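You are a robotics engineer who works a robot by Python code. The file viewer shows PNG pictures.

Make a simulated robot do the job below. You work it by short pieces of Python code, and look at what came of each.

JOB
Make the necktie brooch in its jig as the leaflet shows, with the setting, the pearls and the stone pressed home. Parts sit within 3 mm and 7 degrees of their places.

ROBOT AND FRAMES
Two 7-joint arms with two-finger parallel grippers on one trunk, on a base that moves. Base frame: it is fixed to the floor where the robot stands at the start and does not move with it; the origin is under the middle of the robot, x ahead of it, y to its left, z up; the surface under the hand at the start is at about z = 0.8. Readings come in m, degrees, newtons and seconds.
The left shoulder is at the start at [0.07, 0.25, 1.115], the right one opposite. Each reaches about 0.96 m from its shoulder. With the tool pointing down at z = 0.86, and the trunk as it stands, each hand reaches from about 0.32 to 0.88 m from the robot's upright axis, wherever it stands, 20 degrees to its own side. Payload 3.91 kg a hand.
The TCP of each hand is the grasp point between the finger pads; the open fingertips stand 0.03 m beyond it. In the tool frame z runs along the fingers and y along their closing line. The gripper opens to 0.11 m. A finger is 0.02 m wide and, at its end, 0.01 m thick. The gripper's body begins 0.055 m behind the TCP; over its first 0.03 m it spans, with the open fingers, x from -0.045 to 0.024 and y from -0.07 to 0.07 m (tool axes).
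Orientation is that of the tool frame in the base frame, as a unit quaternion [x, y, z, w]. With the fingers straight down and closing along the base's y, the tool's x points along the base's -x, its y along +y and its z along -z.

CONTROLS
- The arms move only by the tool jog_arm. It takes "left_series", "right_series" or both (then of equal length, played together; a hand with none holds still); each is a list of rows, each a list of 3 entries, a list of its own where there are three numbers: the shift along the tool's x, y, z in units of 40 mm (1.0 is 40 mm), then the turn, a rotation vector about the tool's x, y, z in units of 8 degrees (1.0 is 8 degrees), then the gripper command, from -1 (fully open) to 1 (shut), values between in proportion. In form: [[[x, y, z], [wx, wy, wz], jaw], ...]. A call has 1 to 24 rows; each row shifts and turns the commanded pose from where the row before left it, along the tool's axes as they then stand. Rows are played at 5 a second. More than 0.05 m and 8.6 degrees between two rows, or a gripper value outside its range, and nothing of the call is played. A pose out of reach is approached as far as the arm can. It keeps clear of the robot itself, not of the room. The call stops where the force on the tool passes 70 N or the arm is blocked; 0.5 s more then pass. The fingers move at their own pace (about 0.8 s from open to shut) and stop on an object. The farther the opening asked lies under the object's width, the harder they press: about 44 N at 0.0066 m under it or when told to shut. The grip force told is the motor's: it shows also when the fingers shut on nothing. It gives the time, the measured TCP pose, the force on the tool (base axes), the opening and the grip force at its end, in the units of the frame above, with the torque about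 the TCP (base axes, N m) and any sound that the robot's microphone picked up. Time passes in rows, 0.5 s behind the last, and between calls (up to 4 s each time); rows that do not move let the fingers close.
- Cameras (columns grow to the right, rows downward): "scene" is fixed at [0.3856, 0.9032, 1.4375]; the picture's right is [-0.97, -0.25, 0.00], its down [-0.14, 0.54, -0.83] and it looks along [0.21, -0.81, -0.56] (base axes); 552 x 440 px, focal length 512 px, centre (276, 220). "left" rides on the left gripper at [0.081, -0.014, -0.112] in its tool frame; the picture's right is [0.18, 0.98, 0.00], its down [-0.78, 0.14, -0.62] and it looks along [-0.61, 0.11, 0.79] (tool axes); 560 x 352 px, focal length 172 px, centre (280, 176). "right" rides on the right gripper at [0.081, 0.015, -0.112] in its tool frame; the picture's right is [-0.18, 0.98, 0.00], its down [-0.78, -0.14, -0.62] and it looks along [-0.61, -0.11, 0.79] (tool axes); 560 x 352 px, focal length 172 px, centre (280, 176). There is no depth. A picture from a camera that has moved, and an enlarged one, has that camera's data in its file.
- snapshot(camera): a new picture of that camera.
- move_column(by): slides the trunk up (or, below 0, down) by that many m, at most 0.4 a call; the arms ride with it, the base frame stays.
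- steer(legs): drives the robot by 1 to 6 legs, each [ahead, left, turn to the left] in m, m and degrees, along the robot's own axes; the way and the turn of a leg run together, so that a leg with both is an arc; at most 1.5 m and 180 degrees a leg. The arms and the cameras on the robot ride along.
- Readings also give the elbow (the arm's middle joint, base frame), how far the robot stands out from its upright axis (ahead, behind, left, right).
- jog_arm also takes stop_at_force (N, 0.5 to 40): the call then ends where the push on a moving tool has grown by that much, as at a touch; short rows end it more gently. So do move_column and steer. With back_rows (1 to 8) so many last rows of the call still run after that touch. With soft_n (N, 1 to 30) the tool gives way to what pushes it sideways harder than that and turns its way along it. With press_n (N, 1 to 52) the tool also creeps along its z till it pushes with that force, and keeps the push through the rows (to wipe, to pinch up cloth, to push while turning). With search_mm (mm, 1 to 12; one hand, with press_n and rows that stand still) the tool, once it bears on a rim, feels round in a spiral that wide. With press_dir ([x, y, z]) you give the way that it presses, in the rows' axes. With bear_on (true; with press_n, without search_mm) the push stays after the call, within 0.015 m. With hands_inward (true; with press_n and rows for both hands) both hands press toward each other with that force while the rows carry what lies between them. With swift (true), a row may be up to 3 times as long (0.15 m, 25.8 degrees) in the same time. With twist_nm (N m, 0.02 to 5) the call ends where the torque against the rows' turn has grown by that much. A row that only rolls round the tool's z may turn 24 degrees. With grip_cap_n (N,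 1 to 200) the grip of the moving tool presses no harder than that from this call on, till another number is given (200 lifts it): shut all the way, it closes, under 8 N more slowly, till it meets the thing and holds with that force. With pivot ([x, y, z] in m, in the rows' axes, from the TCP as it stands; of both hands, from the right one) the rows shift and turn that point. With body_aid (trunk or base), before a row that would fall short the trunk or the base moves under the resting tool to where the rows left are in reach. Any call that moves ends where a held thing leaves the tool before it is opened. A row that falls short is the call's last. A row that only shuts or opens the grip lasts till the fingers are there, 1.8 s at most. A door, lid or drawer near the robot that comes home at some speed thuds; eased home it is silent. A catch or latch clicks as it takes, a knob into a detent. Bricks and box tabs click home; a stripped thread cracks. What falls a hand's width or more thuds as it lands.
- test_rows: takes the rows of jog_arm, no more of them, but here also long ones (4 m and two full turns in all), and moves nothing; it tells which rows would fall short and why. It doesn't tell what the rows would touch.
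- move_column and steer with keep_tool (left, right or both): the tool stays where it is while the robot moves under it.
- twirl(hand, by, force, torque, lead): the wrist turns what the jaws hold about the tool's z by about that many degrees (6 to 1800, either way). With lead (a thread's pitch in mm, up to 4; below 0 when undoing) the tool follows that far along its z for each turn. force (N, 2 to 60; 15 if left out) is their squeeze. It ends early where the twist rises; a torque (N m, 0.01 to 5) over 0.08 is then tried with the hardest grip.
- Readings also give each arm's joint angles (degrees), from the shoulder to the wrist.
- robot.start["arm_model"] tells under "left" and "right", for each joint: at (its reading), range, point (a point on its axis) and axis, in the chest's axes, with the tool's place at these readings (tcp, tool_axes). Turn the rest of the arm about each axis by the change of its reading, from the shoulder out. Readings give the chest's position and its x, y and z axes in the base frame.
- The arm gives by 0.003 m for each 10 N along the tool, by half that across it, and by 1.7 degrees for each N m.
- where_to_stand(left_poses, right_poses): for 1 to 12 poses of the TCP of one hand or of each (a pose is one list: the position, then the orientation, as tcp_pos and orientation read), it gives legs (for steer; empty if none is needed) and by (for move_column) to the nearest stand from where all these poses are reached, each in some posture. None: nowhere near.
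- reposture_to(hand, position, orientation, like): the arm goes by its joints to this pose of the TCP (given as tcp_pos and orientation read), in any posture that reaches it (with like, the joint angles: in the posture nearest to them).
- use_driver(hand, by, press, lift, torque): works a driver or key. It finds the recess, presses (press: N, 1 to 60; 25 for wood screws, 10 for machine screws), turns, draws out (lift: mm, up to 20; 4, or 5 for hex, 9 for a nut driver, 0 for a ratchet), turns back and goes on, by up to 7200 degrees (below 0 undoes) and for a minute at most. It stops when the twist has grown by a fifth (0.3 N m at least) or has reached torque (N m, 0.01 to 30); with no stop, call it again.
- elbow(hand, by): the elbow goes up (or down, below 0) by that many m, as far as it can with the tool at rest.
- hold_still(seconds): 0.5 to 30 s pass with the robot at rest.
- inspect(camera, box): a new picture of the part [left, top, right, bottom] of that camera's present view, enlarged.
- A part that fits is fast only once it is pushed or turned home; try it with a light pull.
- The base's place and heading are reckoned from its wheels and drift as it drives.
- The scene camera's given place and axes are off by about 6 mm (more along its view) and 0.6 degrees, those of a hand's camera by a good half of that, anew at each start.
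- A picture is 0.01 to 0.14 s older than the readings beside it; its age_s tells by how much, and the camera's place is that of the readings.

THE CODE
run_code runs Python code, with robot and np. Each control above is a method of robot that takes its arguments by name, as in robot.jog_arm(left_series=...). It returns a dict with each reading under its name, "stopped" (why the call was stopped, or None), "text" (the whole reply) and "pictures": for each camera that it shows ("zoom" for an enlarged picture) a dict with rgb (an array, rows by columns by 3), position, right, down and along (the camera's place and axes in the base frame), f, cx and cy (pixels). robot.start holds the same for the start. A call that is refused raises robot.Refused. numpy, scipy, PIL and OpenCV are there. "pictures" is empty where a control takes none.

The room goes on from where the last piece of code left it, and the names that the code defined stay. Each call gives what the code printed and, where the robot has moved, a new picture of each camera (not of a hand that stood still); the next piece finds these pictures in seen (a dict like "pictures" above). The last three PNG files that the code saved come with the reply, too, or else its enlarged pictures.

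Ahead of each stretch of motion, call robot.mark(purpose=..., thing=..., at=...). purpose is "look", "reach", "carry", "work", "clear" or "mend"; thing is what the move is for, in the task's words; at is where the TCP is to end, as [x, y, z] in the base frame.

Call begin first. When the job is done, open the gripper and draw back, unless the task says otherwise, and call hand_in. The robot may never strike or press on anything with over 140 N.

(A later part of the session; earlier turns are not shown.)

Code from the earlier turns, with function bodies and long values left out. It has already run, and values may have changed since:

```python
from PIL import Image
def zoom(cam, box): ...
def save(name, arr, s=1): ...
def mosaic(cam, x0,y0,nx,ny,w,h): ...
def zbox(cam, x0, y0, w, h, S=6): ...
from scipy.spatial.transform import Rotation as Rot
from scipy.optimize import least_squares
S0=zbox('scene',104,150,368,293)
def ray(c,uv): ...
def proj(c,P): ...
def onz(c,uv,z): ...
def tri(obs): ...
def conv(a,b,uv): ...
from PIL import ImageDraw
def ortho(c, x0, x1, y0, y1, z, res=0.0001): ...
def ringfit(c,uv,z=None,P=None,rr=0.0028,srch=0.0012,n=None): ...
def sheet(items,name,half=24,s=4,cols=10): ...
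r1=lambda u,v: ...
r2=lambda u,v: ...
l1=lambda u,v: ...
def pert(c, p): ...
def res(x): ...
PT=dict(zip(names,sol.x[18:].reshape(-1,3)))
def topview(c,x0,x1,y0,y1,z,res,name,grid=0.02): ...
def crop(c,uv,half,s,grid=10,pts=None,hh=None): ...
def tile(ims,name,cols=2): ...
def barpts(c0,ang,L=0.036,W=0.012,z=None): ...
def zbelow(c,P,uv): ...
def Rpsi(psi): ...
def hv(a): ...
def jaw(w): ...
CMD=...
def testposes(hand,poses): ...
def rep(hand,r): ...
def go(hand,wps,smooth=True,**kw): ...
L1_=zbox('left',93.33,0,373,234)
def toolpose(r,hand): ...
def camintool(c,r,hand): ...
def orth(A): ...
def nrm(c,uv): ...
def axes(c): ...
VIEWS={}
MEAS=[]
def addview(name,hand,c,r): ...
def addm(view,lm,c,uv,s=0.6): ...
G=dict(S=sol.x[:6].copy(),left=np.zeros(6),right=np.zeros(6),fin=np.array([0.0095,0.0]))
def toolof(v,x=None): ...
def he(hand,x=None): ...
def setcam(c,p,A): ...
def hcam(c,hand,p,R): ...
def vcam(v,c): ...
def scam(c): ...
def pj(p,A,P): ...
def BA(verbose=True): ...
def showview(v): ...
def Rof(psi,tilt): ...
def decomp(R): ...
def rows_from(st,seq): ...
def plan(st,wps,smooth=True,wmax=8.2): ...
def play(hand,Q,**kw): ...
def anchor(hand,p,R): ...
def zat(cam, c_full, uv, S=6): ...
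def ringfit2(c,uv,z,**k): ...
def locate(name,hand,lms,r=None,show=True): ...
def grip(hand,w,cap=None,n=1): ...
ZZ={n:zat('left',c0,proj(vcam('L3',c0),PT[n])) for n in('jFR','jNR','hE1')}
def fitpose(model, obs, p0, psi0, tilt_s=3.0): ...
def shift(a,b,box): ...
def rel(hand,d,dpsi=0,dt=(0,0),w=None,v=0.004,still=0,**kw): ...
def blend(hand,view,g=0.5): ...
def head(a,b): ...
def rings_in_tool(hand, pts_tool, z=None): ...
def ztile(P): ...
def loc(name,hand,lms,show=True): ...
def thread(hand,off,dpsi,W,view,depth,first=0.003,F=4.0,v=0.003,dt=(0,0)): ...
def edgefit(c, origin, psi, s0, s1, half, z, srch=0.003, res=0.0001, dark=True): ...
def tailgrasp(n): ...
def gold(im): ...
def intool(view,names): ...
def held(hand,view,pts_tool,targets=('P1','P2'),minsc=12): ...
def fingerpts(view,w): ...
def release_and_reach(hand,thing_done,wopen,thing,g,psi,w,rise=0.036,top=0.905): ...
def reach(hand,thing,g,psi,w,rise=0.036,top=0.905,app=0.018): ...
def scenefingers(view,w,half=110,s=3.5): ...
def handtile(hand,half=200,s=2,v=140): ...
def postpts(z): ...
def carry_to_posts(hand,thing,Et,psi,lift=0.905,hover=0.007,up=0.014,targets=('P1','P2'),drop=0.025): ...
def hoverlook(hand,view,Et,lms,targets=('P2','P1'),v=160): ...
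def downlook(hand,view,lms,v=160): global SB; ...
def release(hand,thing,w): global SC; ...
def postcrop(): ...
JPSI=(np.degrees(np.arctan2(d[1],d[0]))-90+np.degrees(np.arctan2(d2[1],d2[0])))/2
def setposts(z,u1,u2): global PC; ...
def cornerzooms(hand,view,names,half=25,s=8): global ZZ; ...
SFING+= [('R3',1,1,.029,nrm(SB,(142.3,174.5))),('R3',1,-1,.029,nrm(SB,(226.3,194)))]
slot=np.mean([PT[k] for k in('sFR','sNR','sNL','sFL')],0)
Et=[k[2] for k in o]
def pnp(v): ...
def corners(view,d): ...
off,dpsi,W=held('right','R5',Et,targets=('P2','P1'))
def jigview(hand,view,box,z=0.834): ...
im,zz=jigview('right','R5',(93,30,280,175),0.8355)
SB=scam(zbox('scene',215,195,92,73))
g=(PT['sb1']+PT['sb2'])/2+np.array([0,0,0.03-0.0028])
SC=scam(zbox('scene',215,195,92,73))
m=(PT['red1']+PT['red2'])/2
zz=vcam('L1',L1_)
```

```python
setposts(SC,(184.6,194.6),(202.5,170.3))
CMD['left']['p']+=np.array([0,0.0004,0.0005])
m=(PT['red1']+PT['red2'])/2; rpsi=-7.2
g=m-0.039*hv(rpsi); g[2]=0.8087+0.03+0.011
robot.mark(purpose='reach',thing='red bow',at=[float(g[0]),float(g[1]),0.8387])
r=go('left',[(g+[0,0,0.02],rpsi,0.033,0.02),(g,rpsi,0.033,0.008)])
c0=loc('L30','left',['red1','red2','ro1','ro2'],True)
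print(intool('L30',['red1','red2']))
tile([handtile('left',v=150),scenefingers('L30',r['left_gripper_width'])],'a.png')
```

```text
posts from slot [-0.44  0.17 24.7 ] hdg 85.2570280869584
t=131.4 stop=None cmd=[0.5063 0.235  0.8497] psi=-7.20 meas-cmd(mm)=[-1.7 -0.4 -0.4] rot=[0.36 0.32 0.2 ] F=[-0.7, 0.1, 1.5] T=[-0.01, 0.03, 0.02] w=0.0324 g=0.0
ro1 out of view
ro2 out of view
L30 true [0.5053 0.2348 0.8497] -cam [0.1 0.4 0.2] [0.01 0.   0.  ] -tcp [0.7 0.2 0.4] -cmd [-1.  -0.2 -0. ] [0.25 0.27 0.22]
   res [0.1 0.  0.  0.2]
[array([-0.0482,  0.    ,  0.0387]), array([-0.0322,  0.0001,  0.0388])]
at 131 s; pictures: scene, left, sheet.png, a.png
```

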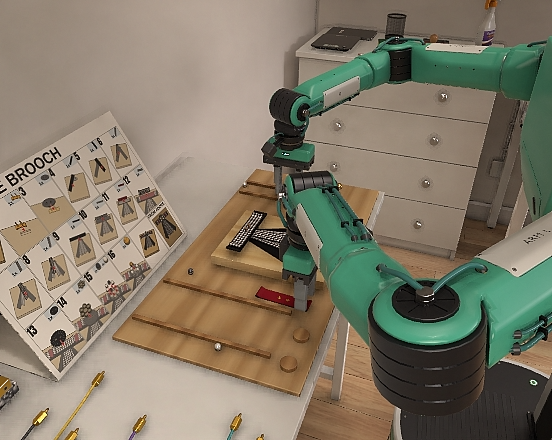

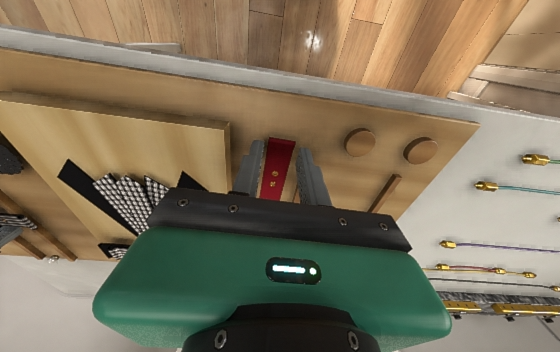

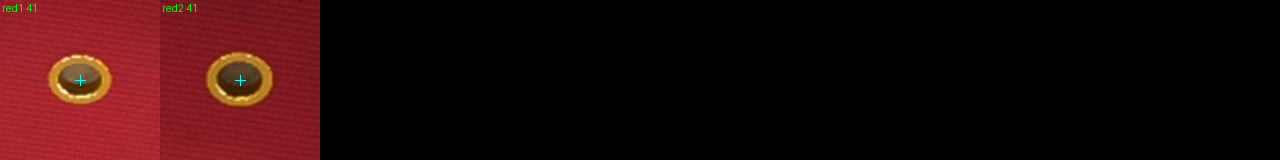

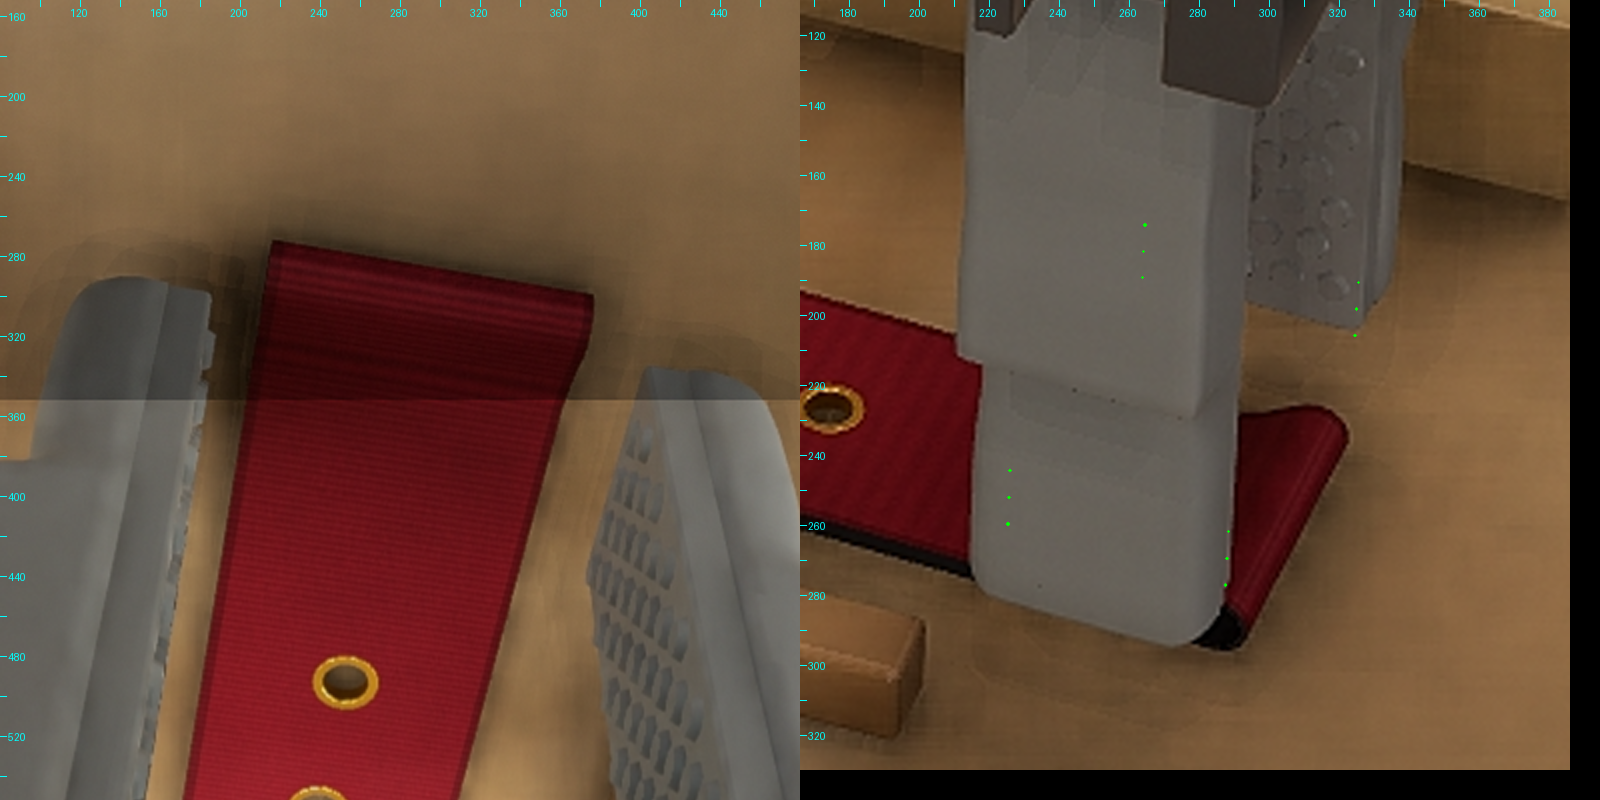

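```python
r=rel('left',[0.0005,0,-0.014],dt=(-0.2,-0.2),dpsi=-0.15,v=0.0017,stop_at_force=2.5)
c0=loc('L31','left',['red1','red2'],False)
Et=intool('L31',['red1','red2']); print(Et)
if r['stopped'] and toolof('L31')[0][2]<0.841:
    CMD['left']['p'][2]=0.8387
    r=grip('left',0.0,16)
    o,items=rings_in_tool('left',[np.r_[e[:2],0.028] for e in Et]); Et=[k[2] for k in o]; print(Et,[k[3] for k in o])
    if abs(r['left_gripper_width']-0.026)<0.003:
        r=carry_to_posts('left','red bow',Et,JPSI-90,up=0.03,drop=0.014)
        off,dpsi,W=hoverlook('left','L32',Et,[],v=150)
        cornerzooms('left','L32',['jFL','jNL','jNR','jFR'])
```

```text
t=133.6 stop=stopped in row 8 (left hand): the force on the tool changed by as much as was asked; the commanded pose now lies on the row's line, as far along as the tool got cmd=[0.5068 0.235  0.8357] psi=-7.35 meas-cmd(mm)=[-0.9  0.   3.4] rot=[-0.12 -0.11 -0.1 ] F=[-0.2, 0.9, 0.1] T=[-0.04, 0.0, 0.01] w=0.0324 g=0.1
L31 true [0.5063 0.2347 0.8394] -cam [ 0.4 -0.2  0.2] [-0.01 -0.01 -0.01] -tcp [ 0.4 -0.3  0.3] -cmd [-0.4 -0.3  3.7] [-0.01 -0.02  0.04]
   res [-0.  -0.3 -0.1  0.5]
[array([-0.0469,  0.0004,  0.0288]), array([-0.0309,  0.0003,  0.0287])]
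t=134.8 stop=None cmd=[0.5068 0.235  0.8387] psi=-7.35 meas-cmd(mm)=[-1.1 -0.4  0.6] rot=[-0.01 -0.23 -0.22] F=[0.2, -0.2, 0.7] T=[-0.02, 0.03, -0.01] w=0.0261 g=12.9
{'left_mean force': [0.04, 0.02, 0.13], 'right_mean force': [-0.11, 0.38, -0.16]}
[array([-0.0462,  0.0004,  0.028 ]), array([-0.0303,  0.0002,  0.028 ])] [np.float32(41.062527), np.float32(40.90178)]
t=138.8 stop=None cmd=[0.664  0.1194 0.89  ] psi=-94.81 meas-cmd(mm)=[-2.4 -1.8  0.3] rot=[ 0.25  0.23 -0.14] F=[0.6, -0.1, 0.0] T=[0.02, -0.02, 0.0] w=0.0259 g=12.7
L32 true [0.6622 0.1184 0.8905] -cam [-0.9 -1.4 -0.3] [-0.01  0.01 -0.  ] -tcp [0.6 0.8 0.2] -cmd [-1.9 -1.   0.4] [ 0.32  0.11 -0.11]
   res []
  tri tool [-44.72   0.71  27.51] e 3.5 sc 40 0 False
  tri tool [-27.56   0.1   25.16] e 1.9 sc 40 2 False
  P2 [-2.07 -0.64  7.22]
  P1 [-2.11 -0.82  7.22]
offset mm [-2.09 -0.73  7.22] dpsi 0.08 len 15.82 tool yaw -94.92
at 139 s; pictures: scene, left, sheet2.png, a.png, corners.png
```

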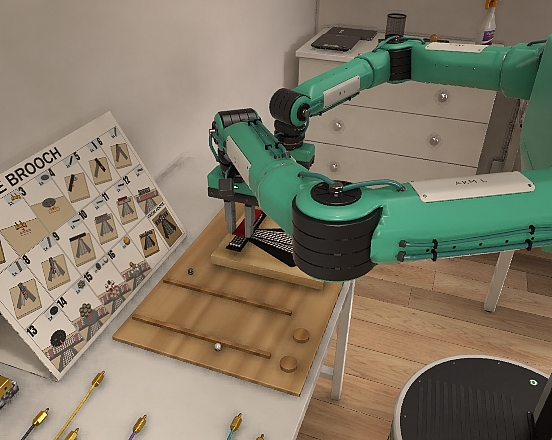

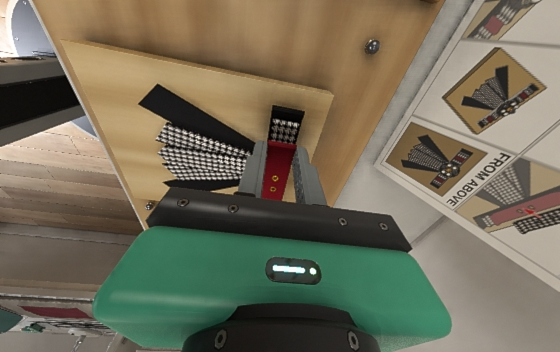

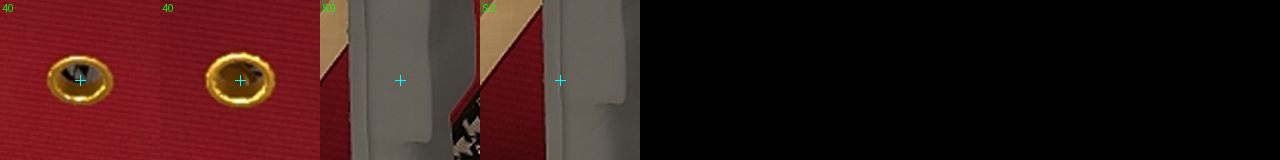

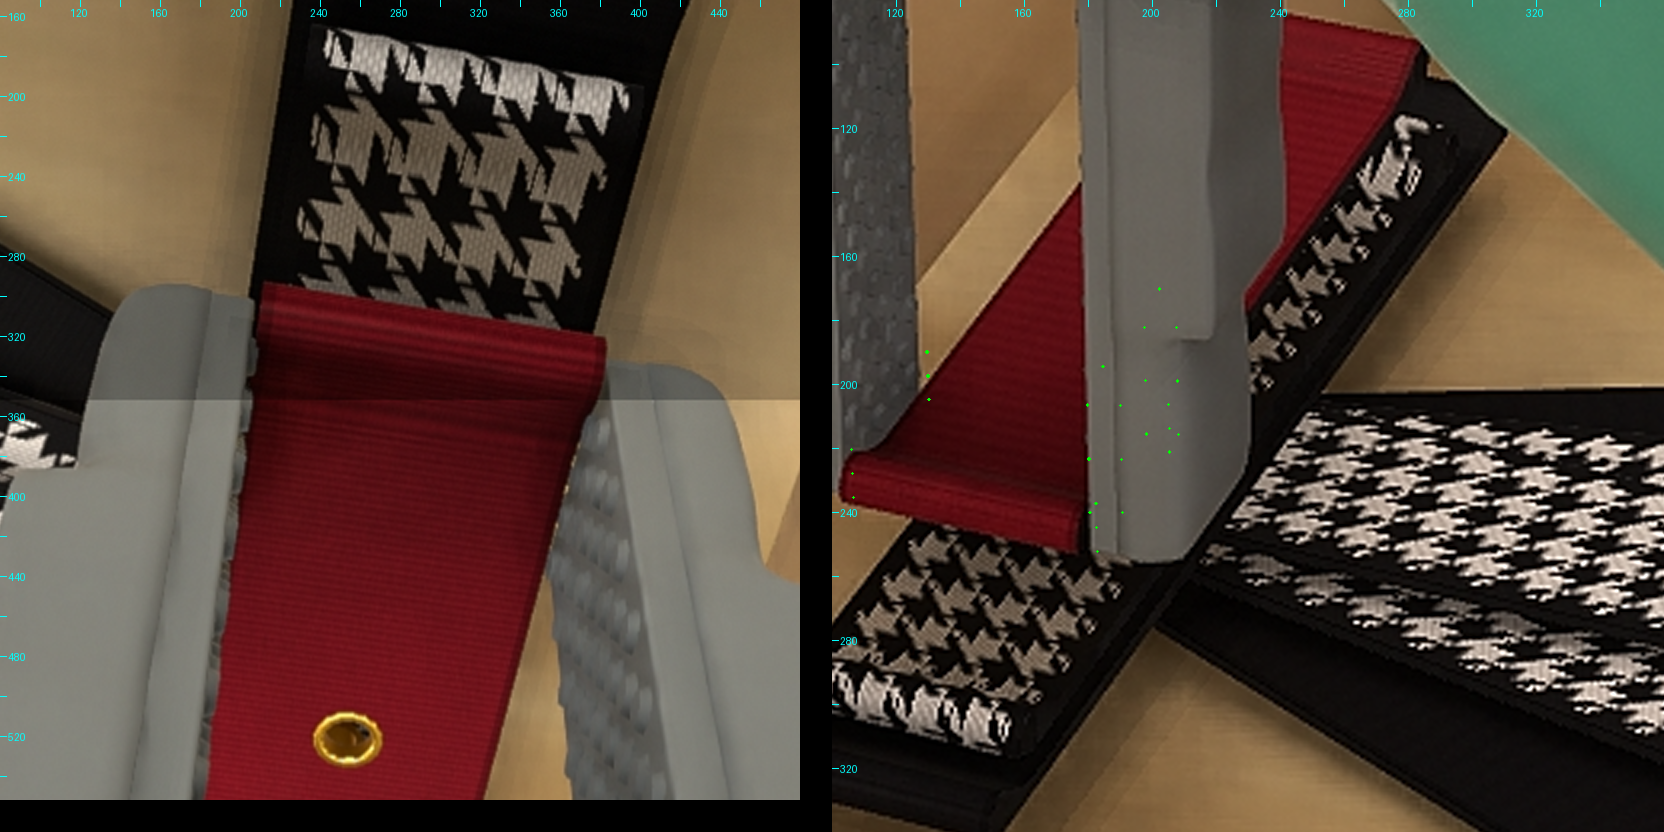

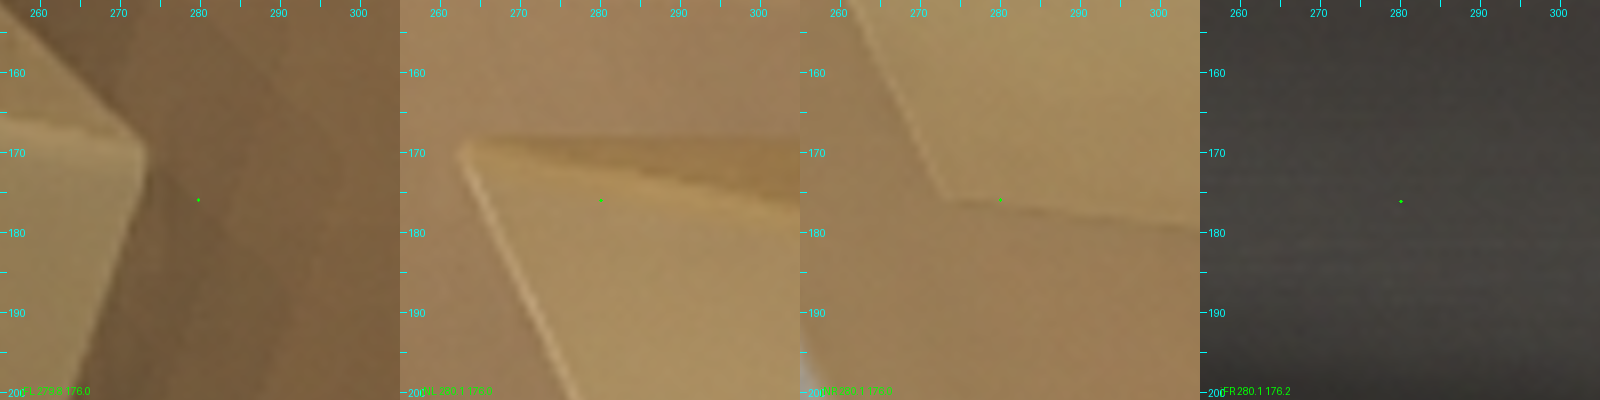

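```python
SB=scam(zbox('scene',215,195,92,73))
SFING.append(('L32',1,-1,.0259,nrm(SB,(181.2,252))))
corners('L32',{'jFL':(273.7,170),'jNL':(262,169.3),'jNR':(273,176)})
off,dpsi,W=held('left','L32',Et,targets=('P2','P1'))
p,R=toolof('L32')
pts=[proj(SB,p+R@np.array([x_,s*0.013,0.028])) for x_ in np.arange(-0.075,0.005,0.005) for s in(-1,1)]+[proj(SB,P) for P in fingerpts('L32',.0259)]
zl=vcam('L32',zbox('left',233,150,93,58))
tile([crop(SB,(200,170),110,4,pts=pts),crop(zl,(245,200),70,6,pts=[proj(zl,PT[k]) for k in('P1','P2')])],'a.png')
```

```text
L32 true [0.6633 0.1176 0.89  ] -cam [ 0.2 -2.2 -0.8] [-0.02 -0.03 -0.06] -tcp [ 1.7  0.  -0.3] -cmd [-0.7 -1.8 -0.1] [ 0.31  0.07 -0.17]
   res [ 0.8  0.4  0.3 -0.1 -0.4 -0.2 -1.2 -0.3]
  tri tool [-46.27   0.16  28.  ] e 0.7 sc 40 1 False
  tri tool [-31.3    0.69  29.96] e 2.3 sc 40 1 False
  P2 [-0.96 -1.4   6.73]
  P1 [-0.98 -1.57  6.73]
offset mm [-0.97 -1.48  6.73] dpsi 0.02 len 15.82 tool yaw -94.97
at 139 s; pictures: sheet2.png, a.png
```

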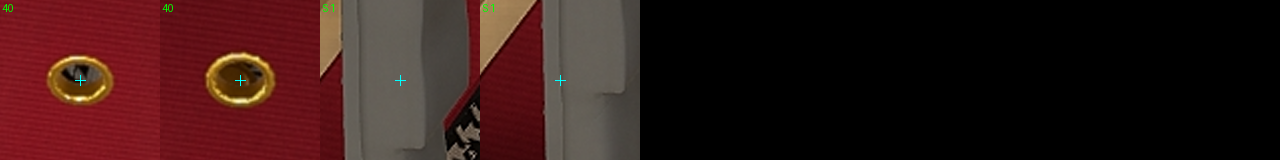

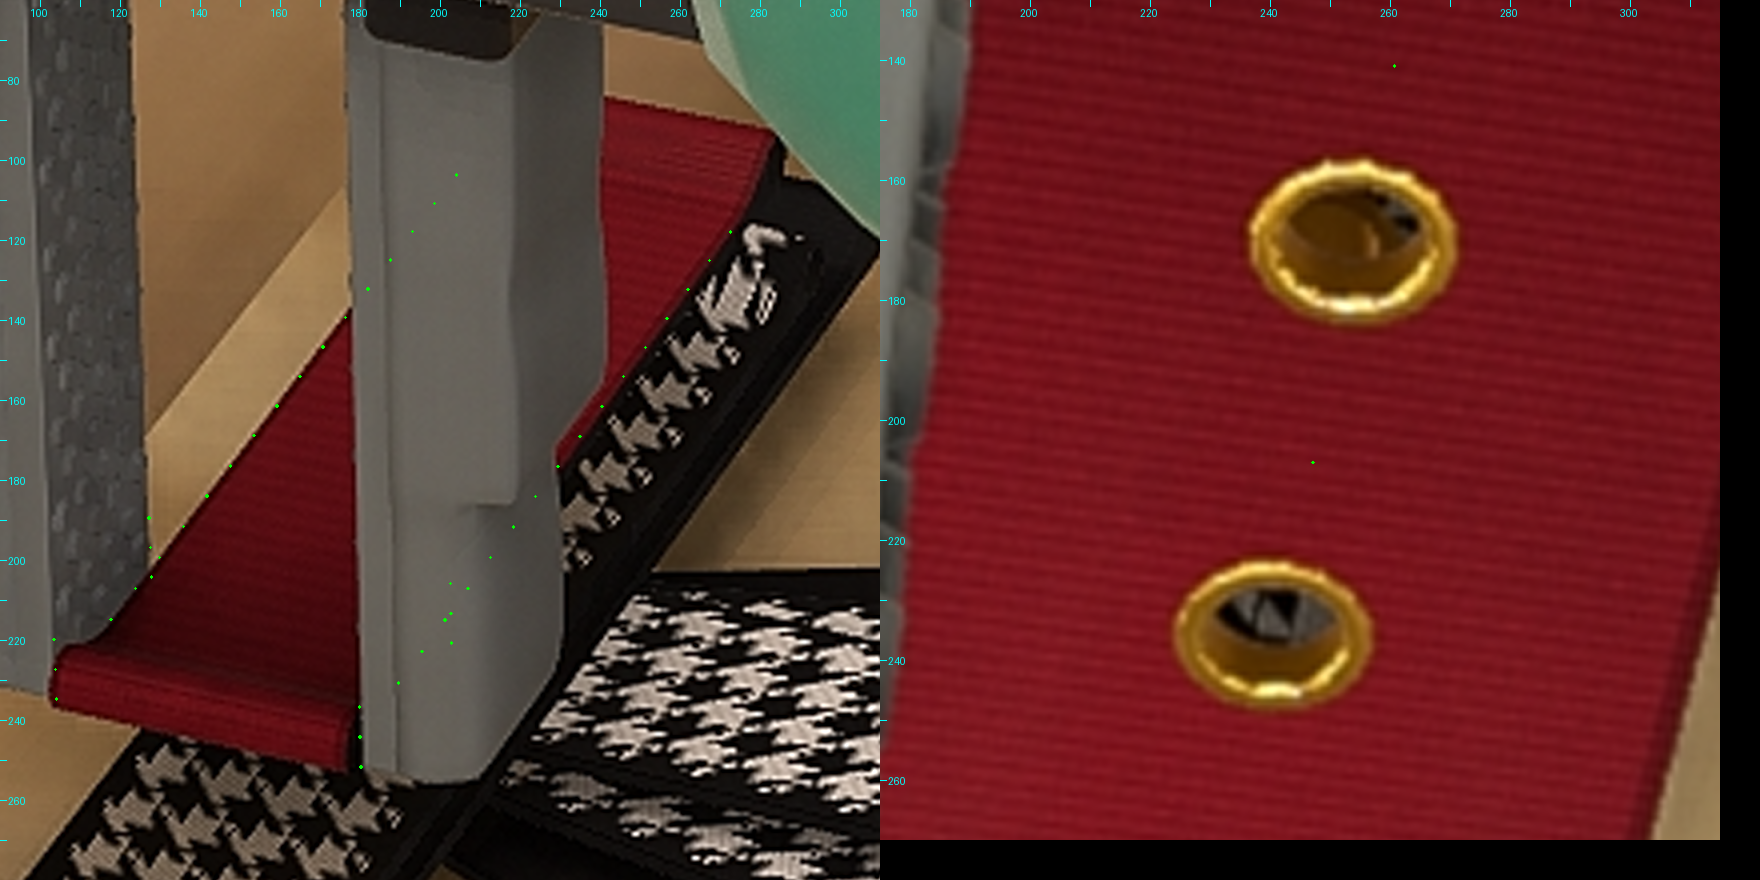

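```python
r=thread('left',off+[-0.0002,0.0001,0],-0.1,W,'L32',0.0148,first=0.0025,v=0.0025)
SB=scam(zbox('scene',215,195,92,73))
tile([handtile('left',v=165),crop(SB,(200,210),110,3.8,grid=20,pts=postpts(SB))],'a.png')
```

```text
t=140.7 stop=None cmd=[0.6651 0.1208 0.8752] psi=-94.71 meas-cmd(mm)=[-1.4 -1.  -0.4] rot=[ 0.25  0.23 -0.24] F=[0.1, -0.1, 0.2] T=[-0.03, 0.0, -0.01] w=0.0259 g=12.6
at 141 s; pictures: scene, left, a.png
```

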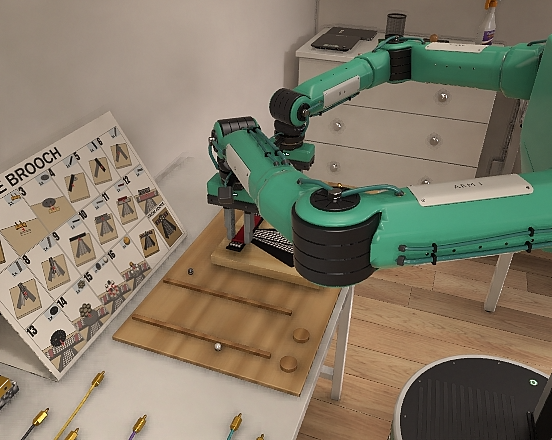

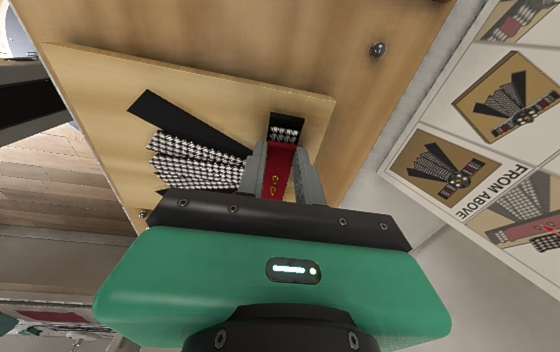

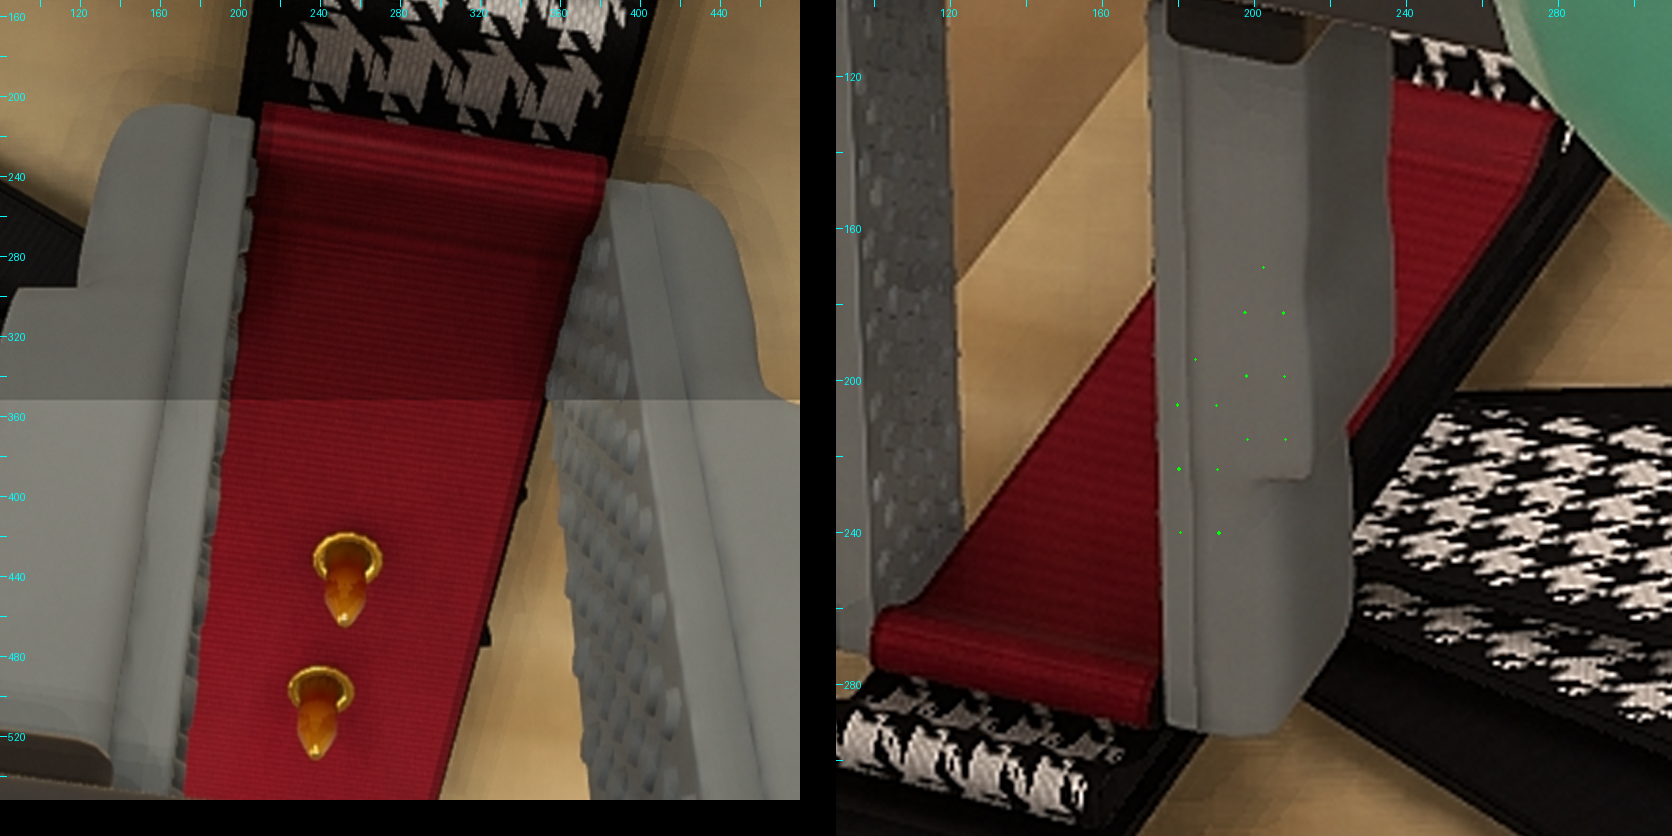

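```python
CMD['left']['p']+=np.array([-0.0004,-0.0006,0]); CMD['left']['tilt']=CMD['left']['tilt']+[0.15,0.05]
release('left','red bow',0.037)
p=CMD['left']['p'].copy(); park=np.array([0.51,0.39,0.89])
robot.mark(purpose='clear',thing='red bow',at=park.tolist())
r=go('left',[(p+[0,0,0.018],None,None,0.01),(p+[-0.008,0.015,0.035],-88,None,0.025),(park,-5,0.024,0.034)])
SC=scam(zbox('scene',215,195,92,73))
tile([crop(SC,(200,210),110,4,grid=10,pts=postpts(SC))],'a.png',1)
```

```text
t=141.3 stop=None cmd=[0.6647 0.1202 0.8752] psi=-94.71 meas-cmd(mm)=[-0.7 -1.1  0.8] rot=[0.25 0.23 0.17] F=[-0.1, 0.2, 0.1] T=[-0.02, -0.01, 0.0] w=0.0372 g=0.0
{'left_mean force': [0.2, -0.03, 0.15], 'right_mean force': [0.2, 0.16, -0.54]}
t=144.8 stop=None cmd=[0.51 0.39 0.89] psi=-5.00 meas-cmd(mm)=[-1.5  0.3  0.1] rot=[-0.23 -0.1   0.07] F=[-0.2, -0.5, -0.4] T=[-0.03, -0.01, -0.01] w=0.0243 g=0.1
at 145 s; pictures: scene, left, a.png
```

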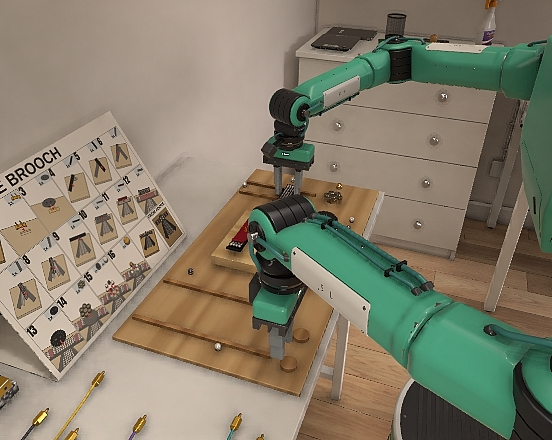

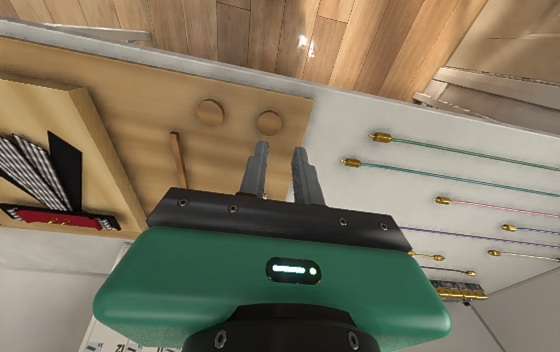

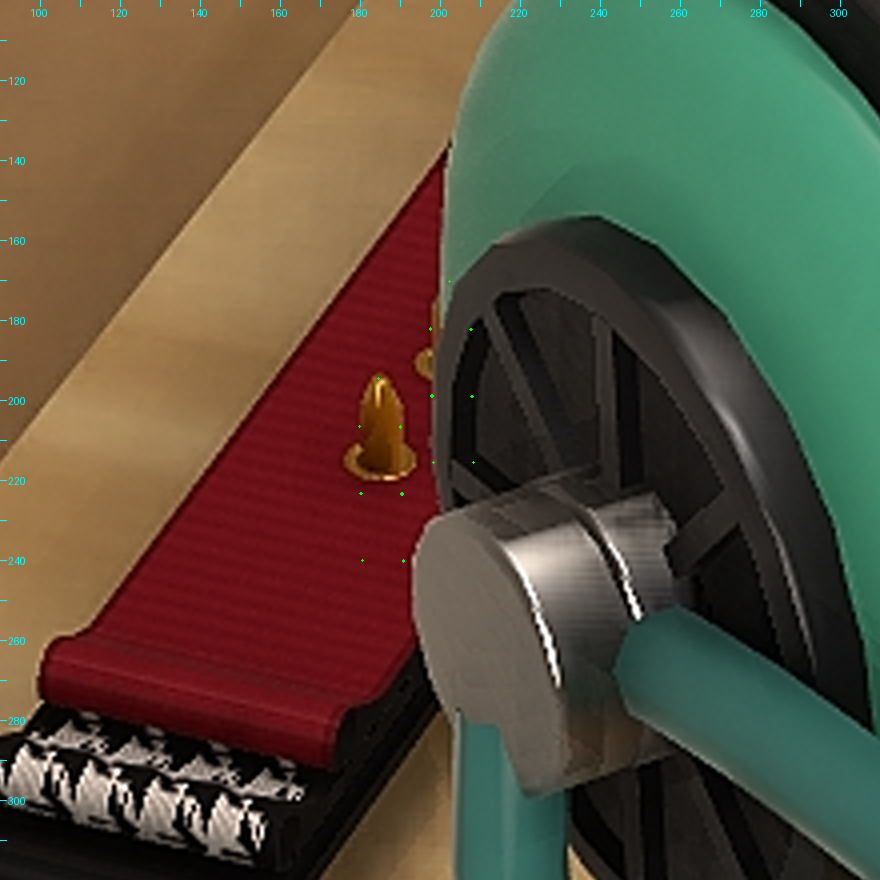

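```python
robot.mark(purpose='clear',thing='jig',at=[0.47,0.39,0.89])
r=go('left',[([0.47,0.39,0.89],-5,0.024,0.02)])
SC=scam(zbox('scene',215,195,92,73))
setposts(SC,(185.1,194.1),(202.9,169.8))
Et=intool('R6',['sb1','sb2'])
robot.mark(purpose='reach',thing='short houndstooth bow',at=CMD['right']['p'].tolist())
r=grip('right',0.0,16)
o,items=rings_in_tool('right',Et); Et=[k[2] for k in o]; print(Et,[k[3] for k in o])
blend('right','R6',0.3)
if abs(r['right_gripper_width']-0.026)<0.003:
    r=carry_to_posts('right','short houndstooth bow',Et,JPSI-90,drop=0.013)
    off,dpsi,W=hoverlook('right','R7',Et,[],v=140)
    cornerzooms('right','R7',['jFL','jNL','jNR'])
    im=Image.open('corners.png'); tile([im,crop(SC,(195,190),25,8,grid=5,pts=postpts(SC))],'corners.png',1)
```

```text
t=146.7 stop=None cmd=[0.47 0.39 0.89] psi=-5.00 meas-cmd(mm)=[-0.5  0.7 -0.9] rot=[-0.23 -0.1   0.07] F=[0.2, -1.2, 1.2] T=[0.03, -0.04, -0.01] w=0.0243 g=0.0
posts from slot [-0.49 -0.17 24.7 ] hdg 85.37048328893808
t=147.9 stop=None cmd=[ 0.6275 -0.1318  0.8454] psi=-95.00 meas-cmd(mm)=[-1.2  1.5  0.8] rot=[-0.01 -0.16  0.06] F=[0.8, 0.4, 0.1] T=[0.0, 0.02, 0.01] w=0.0256 g=13.3
{'left_mean force': [0.06, -0.05, 0.09], 'right_mean force': [0.08, -0.16, 0.1]}
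[array([-0.008 ,  0.    ,  0.0263]), array([ 0.008 , -0.    ,  0.0264])] [np.float32(31.697916), np.float32(28.295528)]
t=151.1 stop=None cmd=[0.6611 0.0809 0.8884] psi=-94.81 meas-cmd(mm)=[-1.9 -1.4  1.7] rot=[ 0.    0.   -0.14] F=[0.8, 0.3, -0.3] T=[0.0, -0.01, -0.02] w=0.0256 g=12.6
R7 true [0.6593 0.0796 0.8898] -cam [-0.1 -0.1  0.6] [-0.    0.01  0.  ] -tcp [ 0.1  0.1 -0.3] -cmd [-1.8 -1.4  1.4] [ 0.05 -0.09 -0.15]
   res []
  tri tool [-7.42  0.48 26.36] e 3.5 sc 32 22 False
  tri tool [ 8.43  0.51 26.58] e 3.8 sc 31 18 False
  P2 [-1.81 -1.33  8.36]
  P1 [-1.72 -1.34  8.36]
offset mm [-1.76 -1.33  8.36] dpsi -0.3 len 15.99 tool yaw -94.95
at 151 s; pictures: scene, right, left, sheet2.png, a.png, corners.png
```

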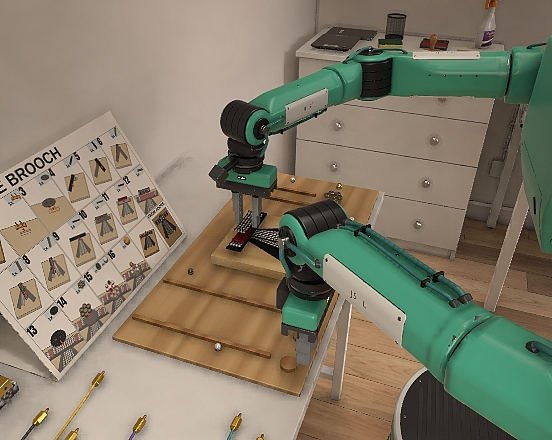

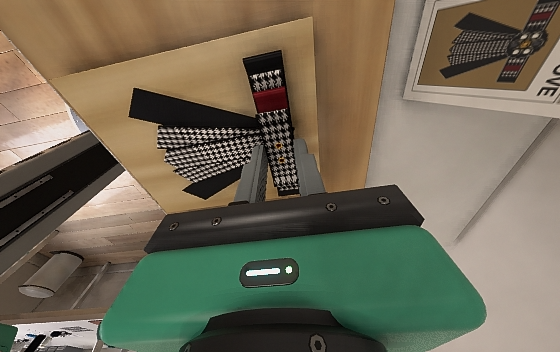

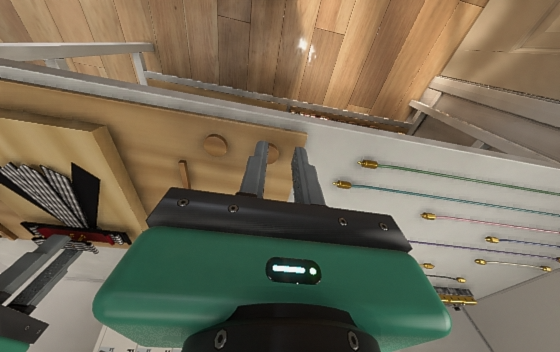

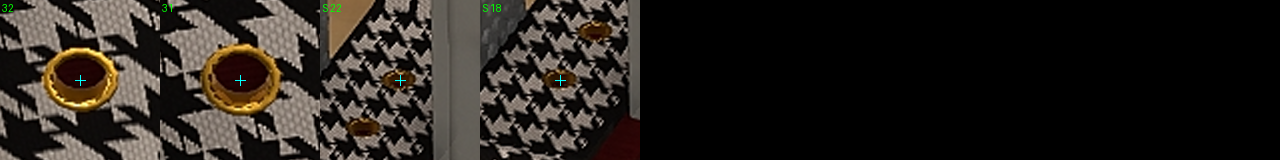

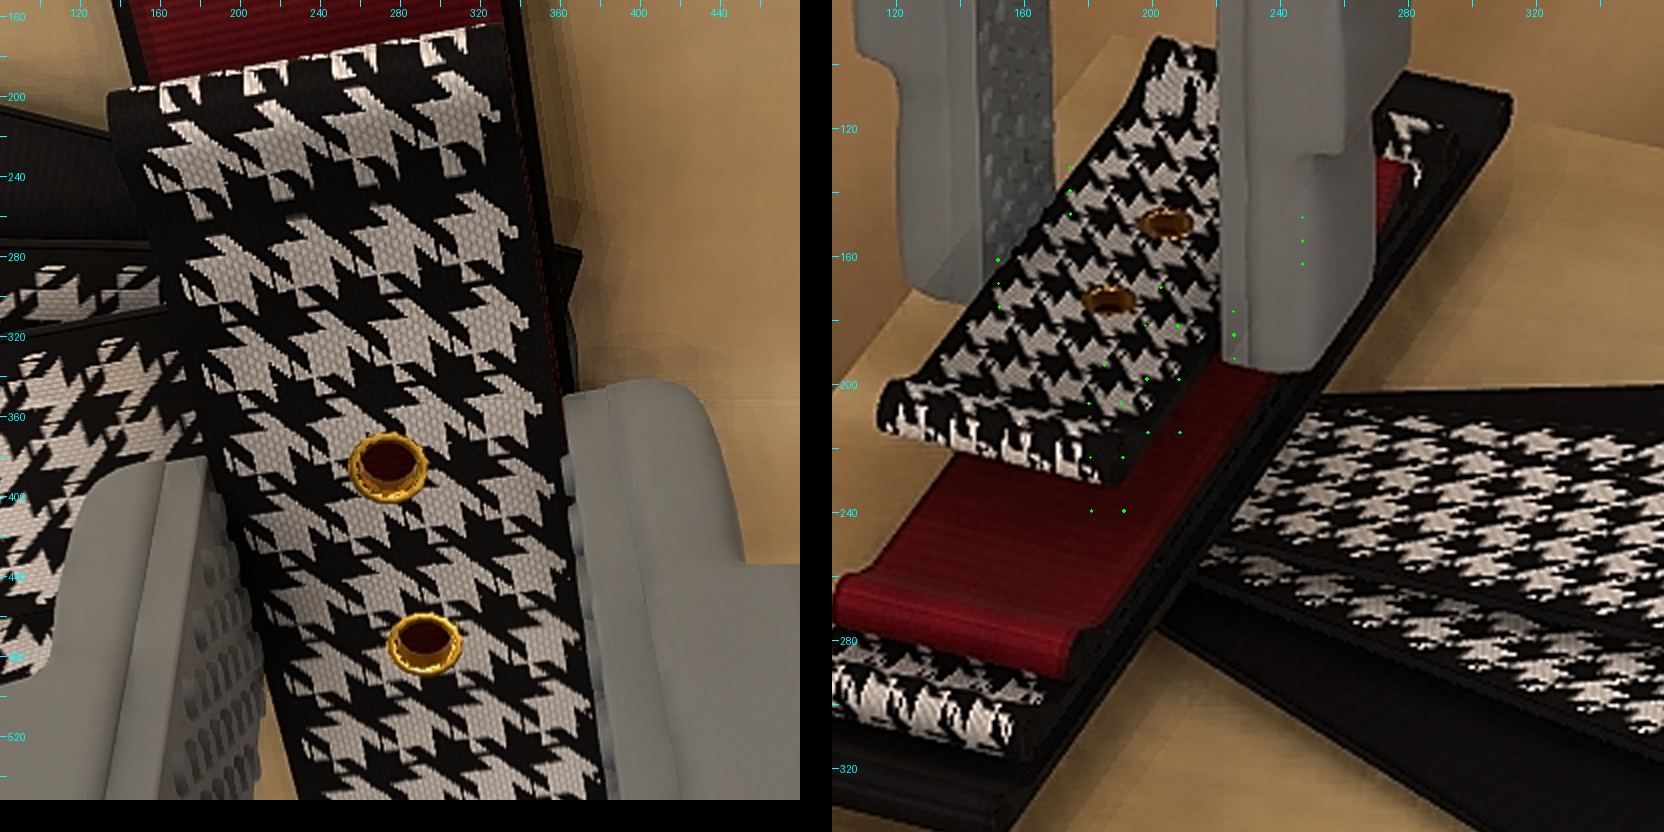

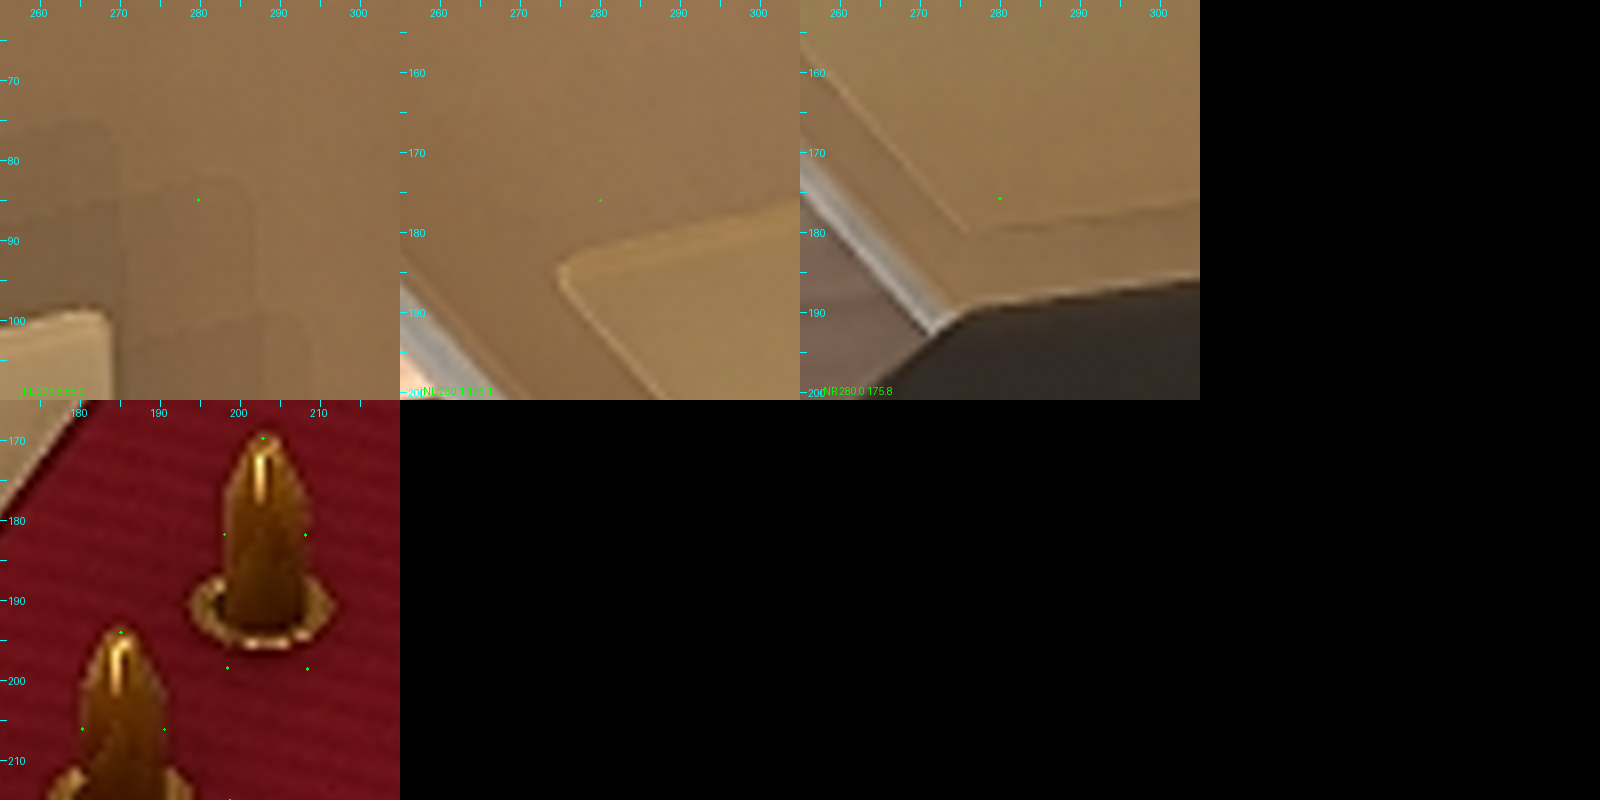

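```python
SB=scam(zbox('scene',215,195,92,73))
SFING.append(('R7',1,-1,.0256,nrm(SB,(221.8,192.8))))
corners('R7',{'jFL':(268.8,99.3),'jNL':(274,185),'jNR':(275.7,180)})
off,dpsi,W=held('right','R7',Et,targets=('P2','P1'))
```

```text
R7 true [0.6608 0.0804 0.8895] -cam [1.4 0.7 0.3] [-0.01 -0.04  0.03] -tcp [ 1.6  0.9 -0.6] -cmd [-0.3 -0.5  1.1] [ 0.04 -0.15 -0.11]
   res [ 0.2 -0.9  0.5  0.1 -0.1  0.1 -1.3  0.6]
  tri tool [-8.49 -0.17 26.85] e 1.0 sc 32 21 True
  tri tool [ 7.61 -0.18 26.85] e 0.9 sc 31 21 True
  P2 [-0.51 -0.96  7.6 ]
  P1 [-0.41 -0.87  7.62]
offset mm [-0.46 -0.91  7.61] dpsi -0.3 len 16.1 tool yaw -94.92
at 151 s; pictures: sheet2.png
```

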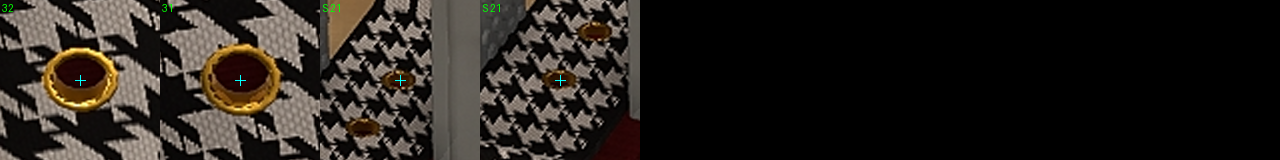

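```python
r=thread('right',off+[-0.0001,0.0001,0],-0.1,W,'R7',0.0130,first=0.0025,v=0.0025)
SB=scam(zbox('scene',215,195,92,73))
tile([handtile('right'),crop(SB,(200,210),110,3.8,grid=20,pts=postpts(SB))],'a.png')
```

```text
t=152.6 stop=None cmd=[0.6616 0.0817 0.8754] psi=-94.71 meas-cmd(mm)=[-1.1  0.7  0.8] rot=[ 0.    0.   -0.24] F=[-0.1, -1.0, 0.4] T=[-0.01, 0.0, -0.01] w=0.0256 g=13.1
at 153 s; pictures: scene, right, a.png
```

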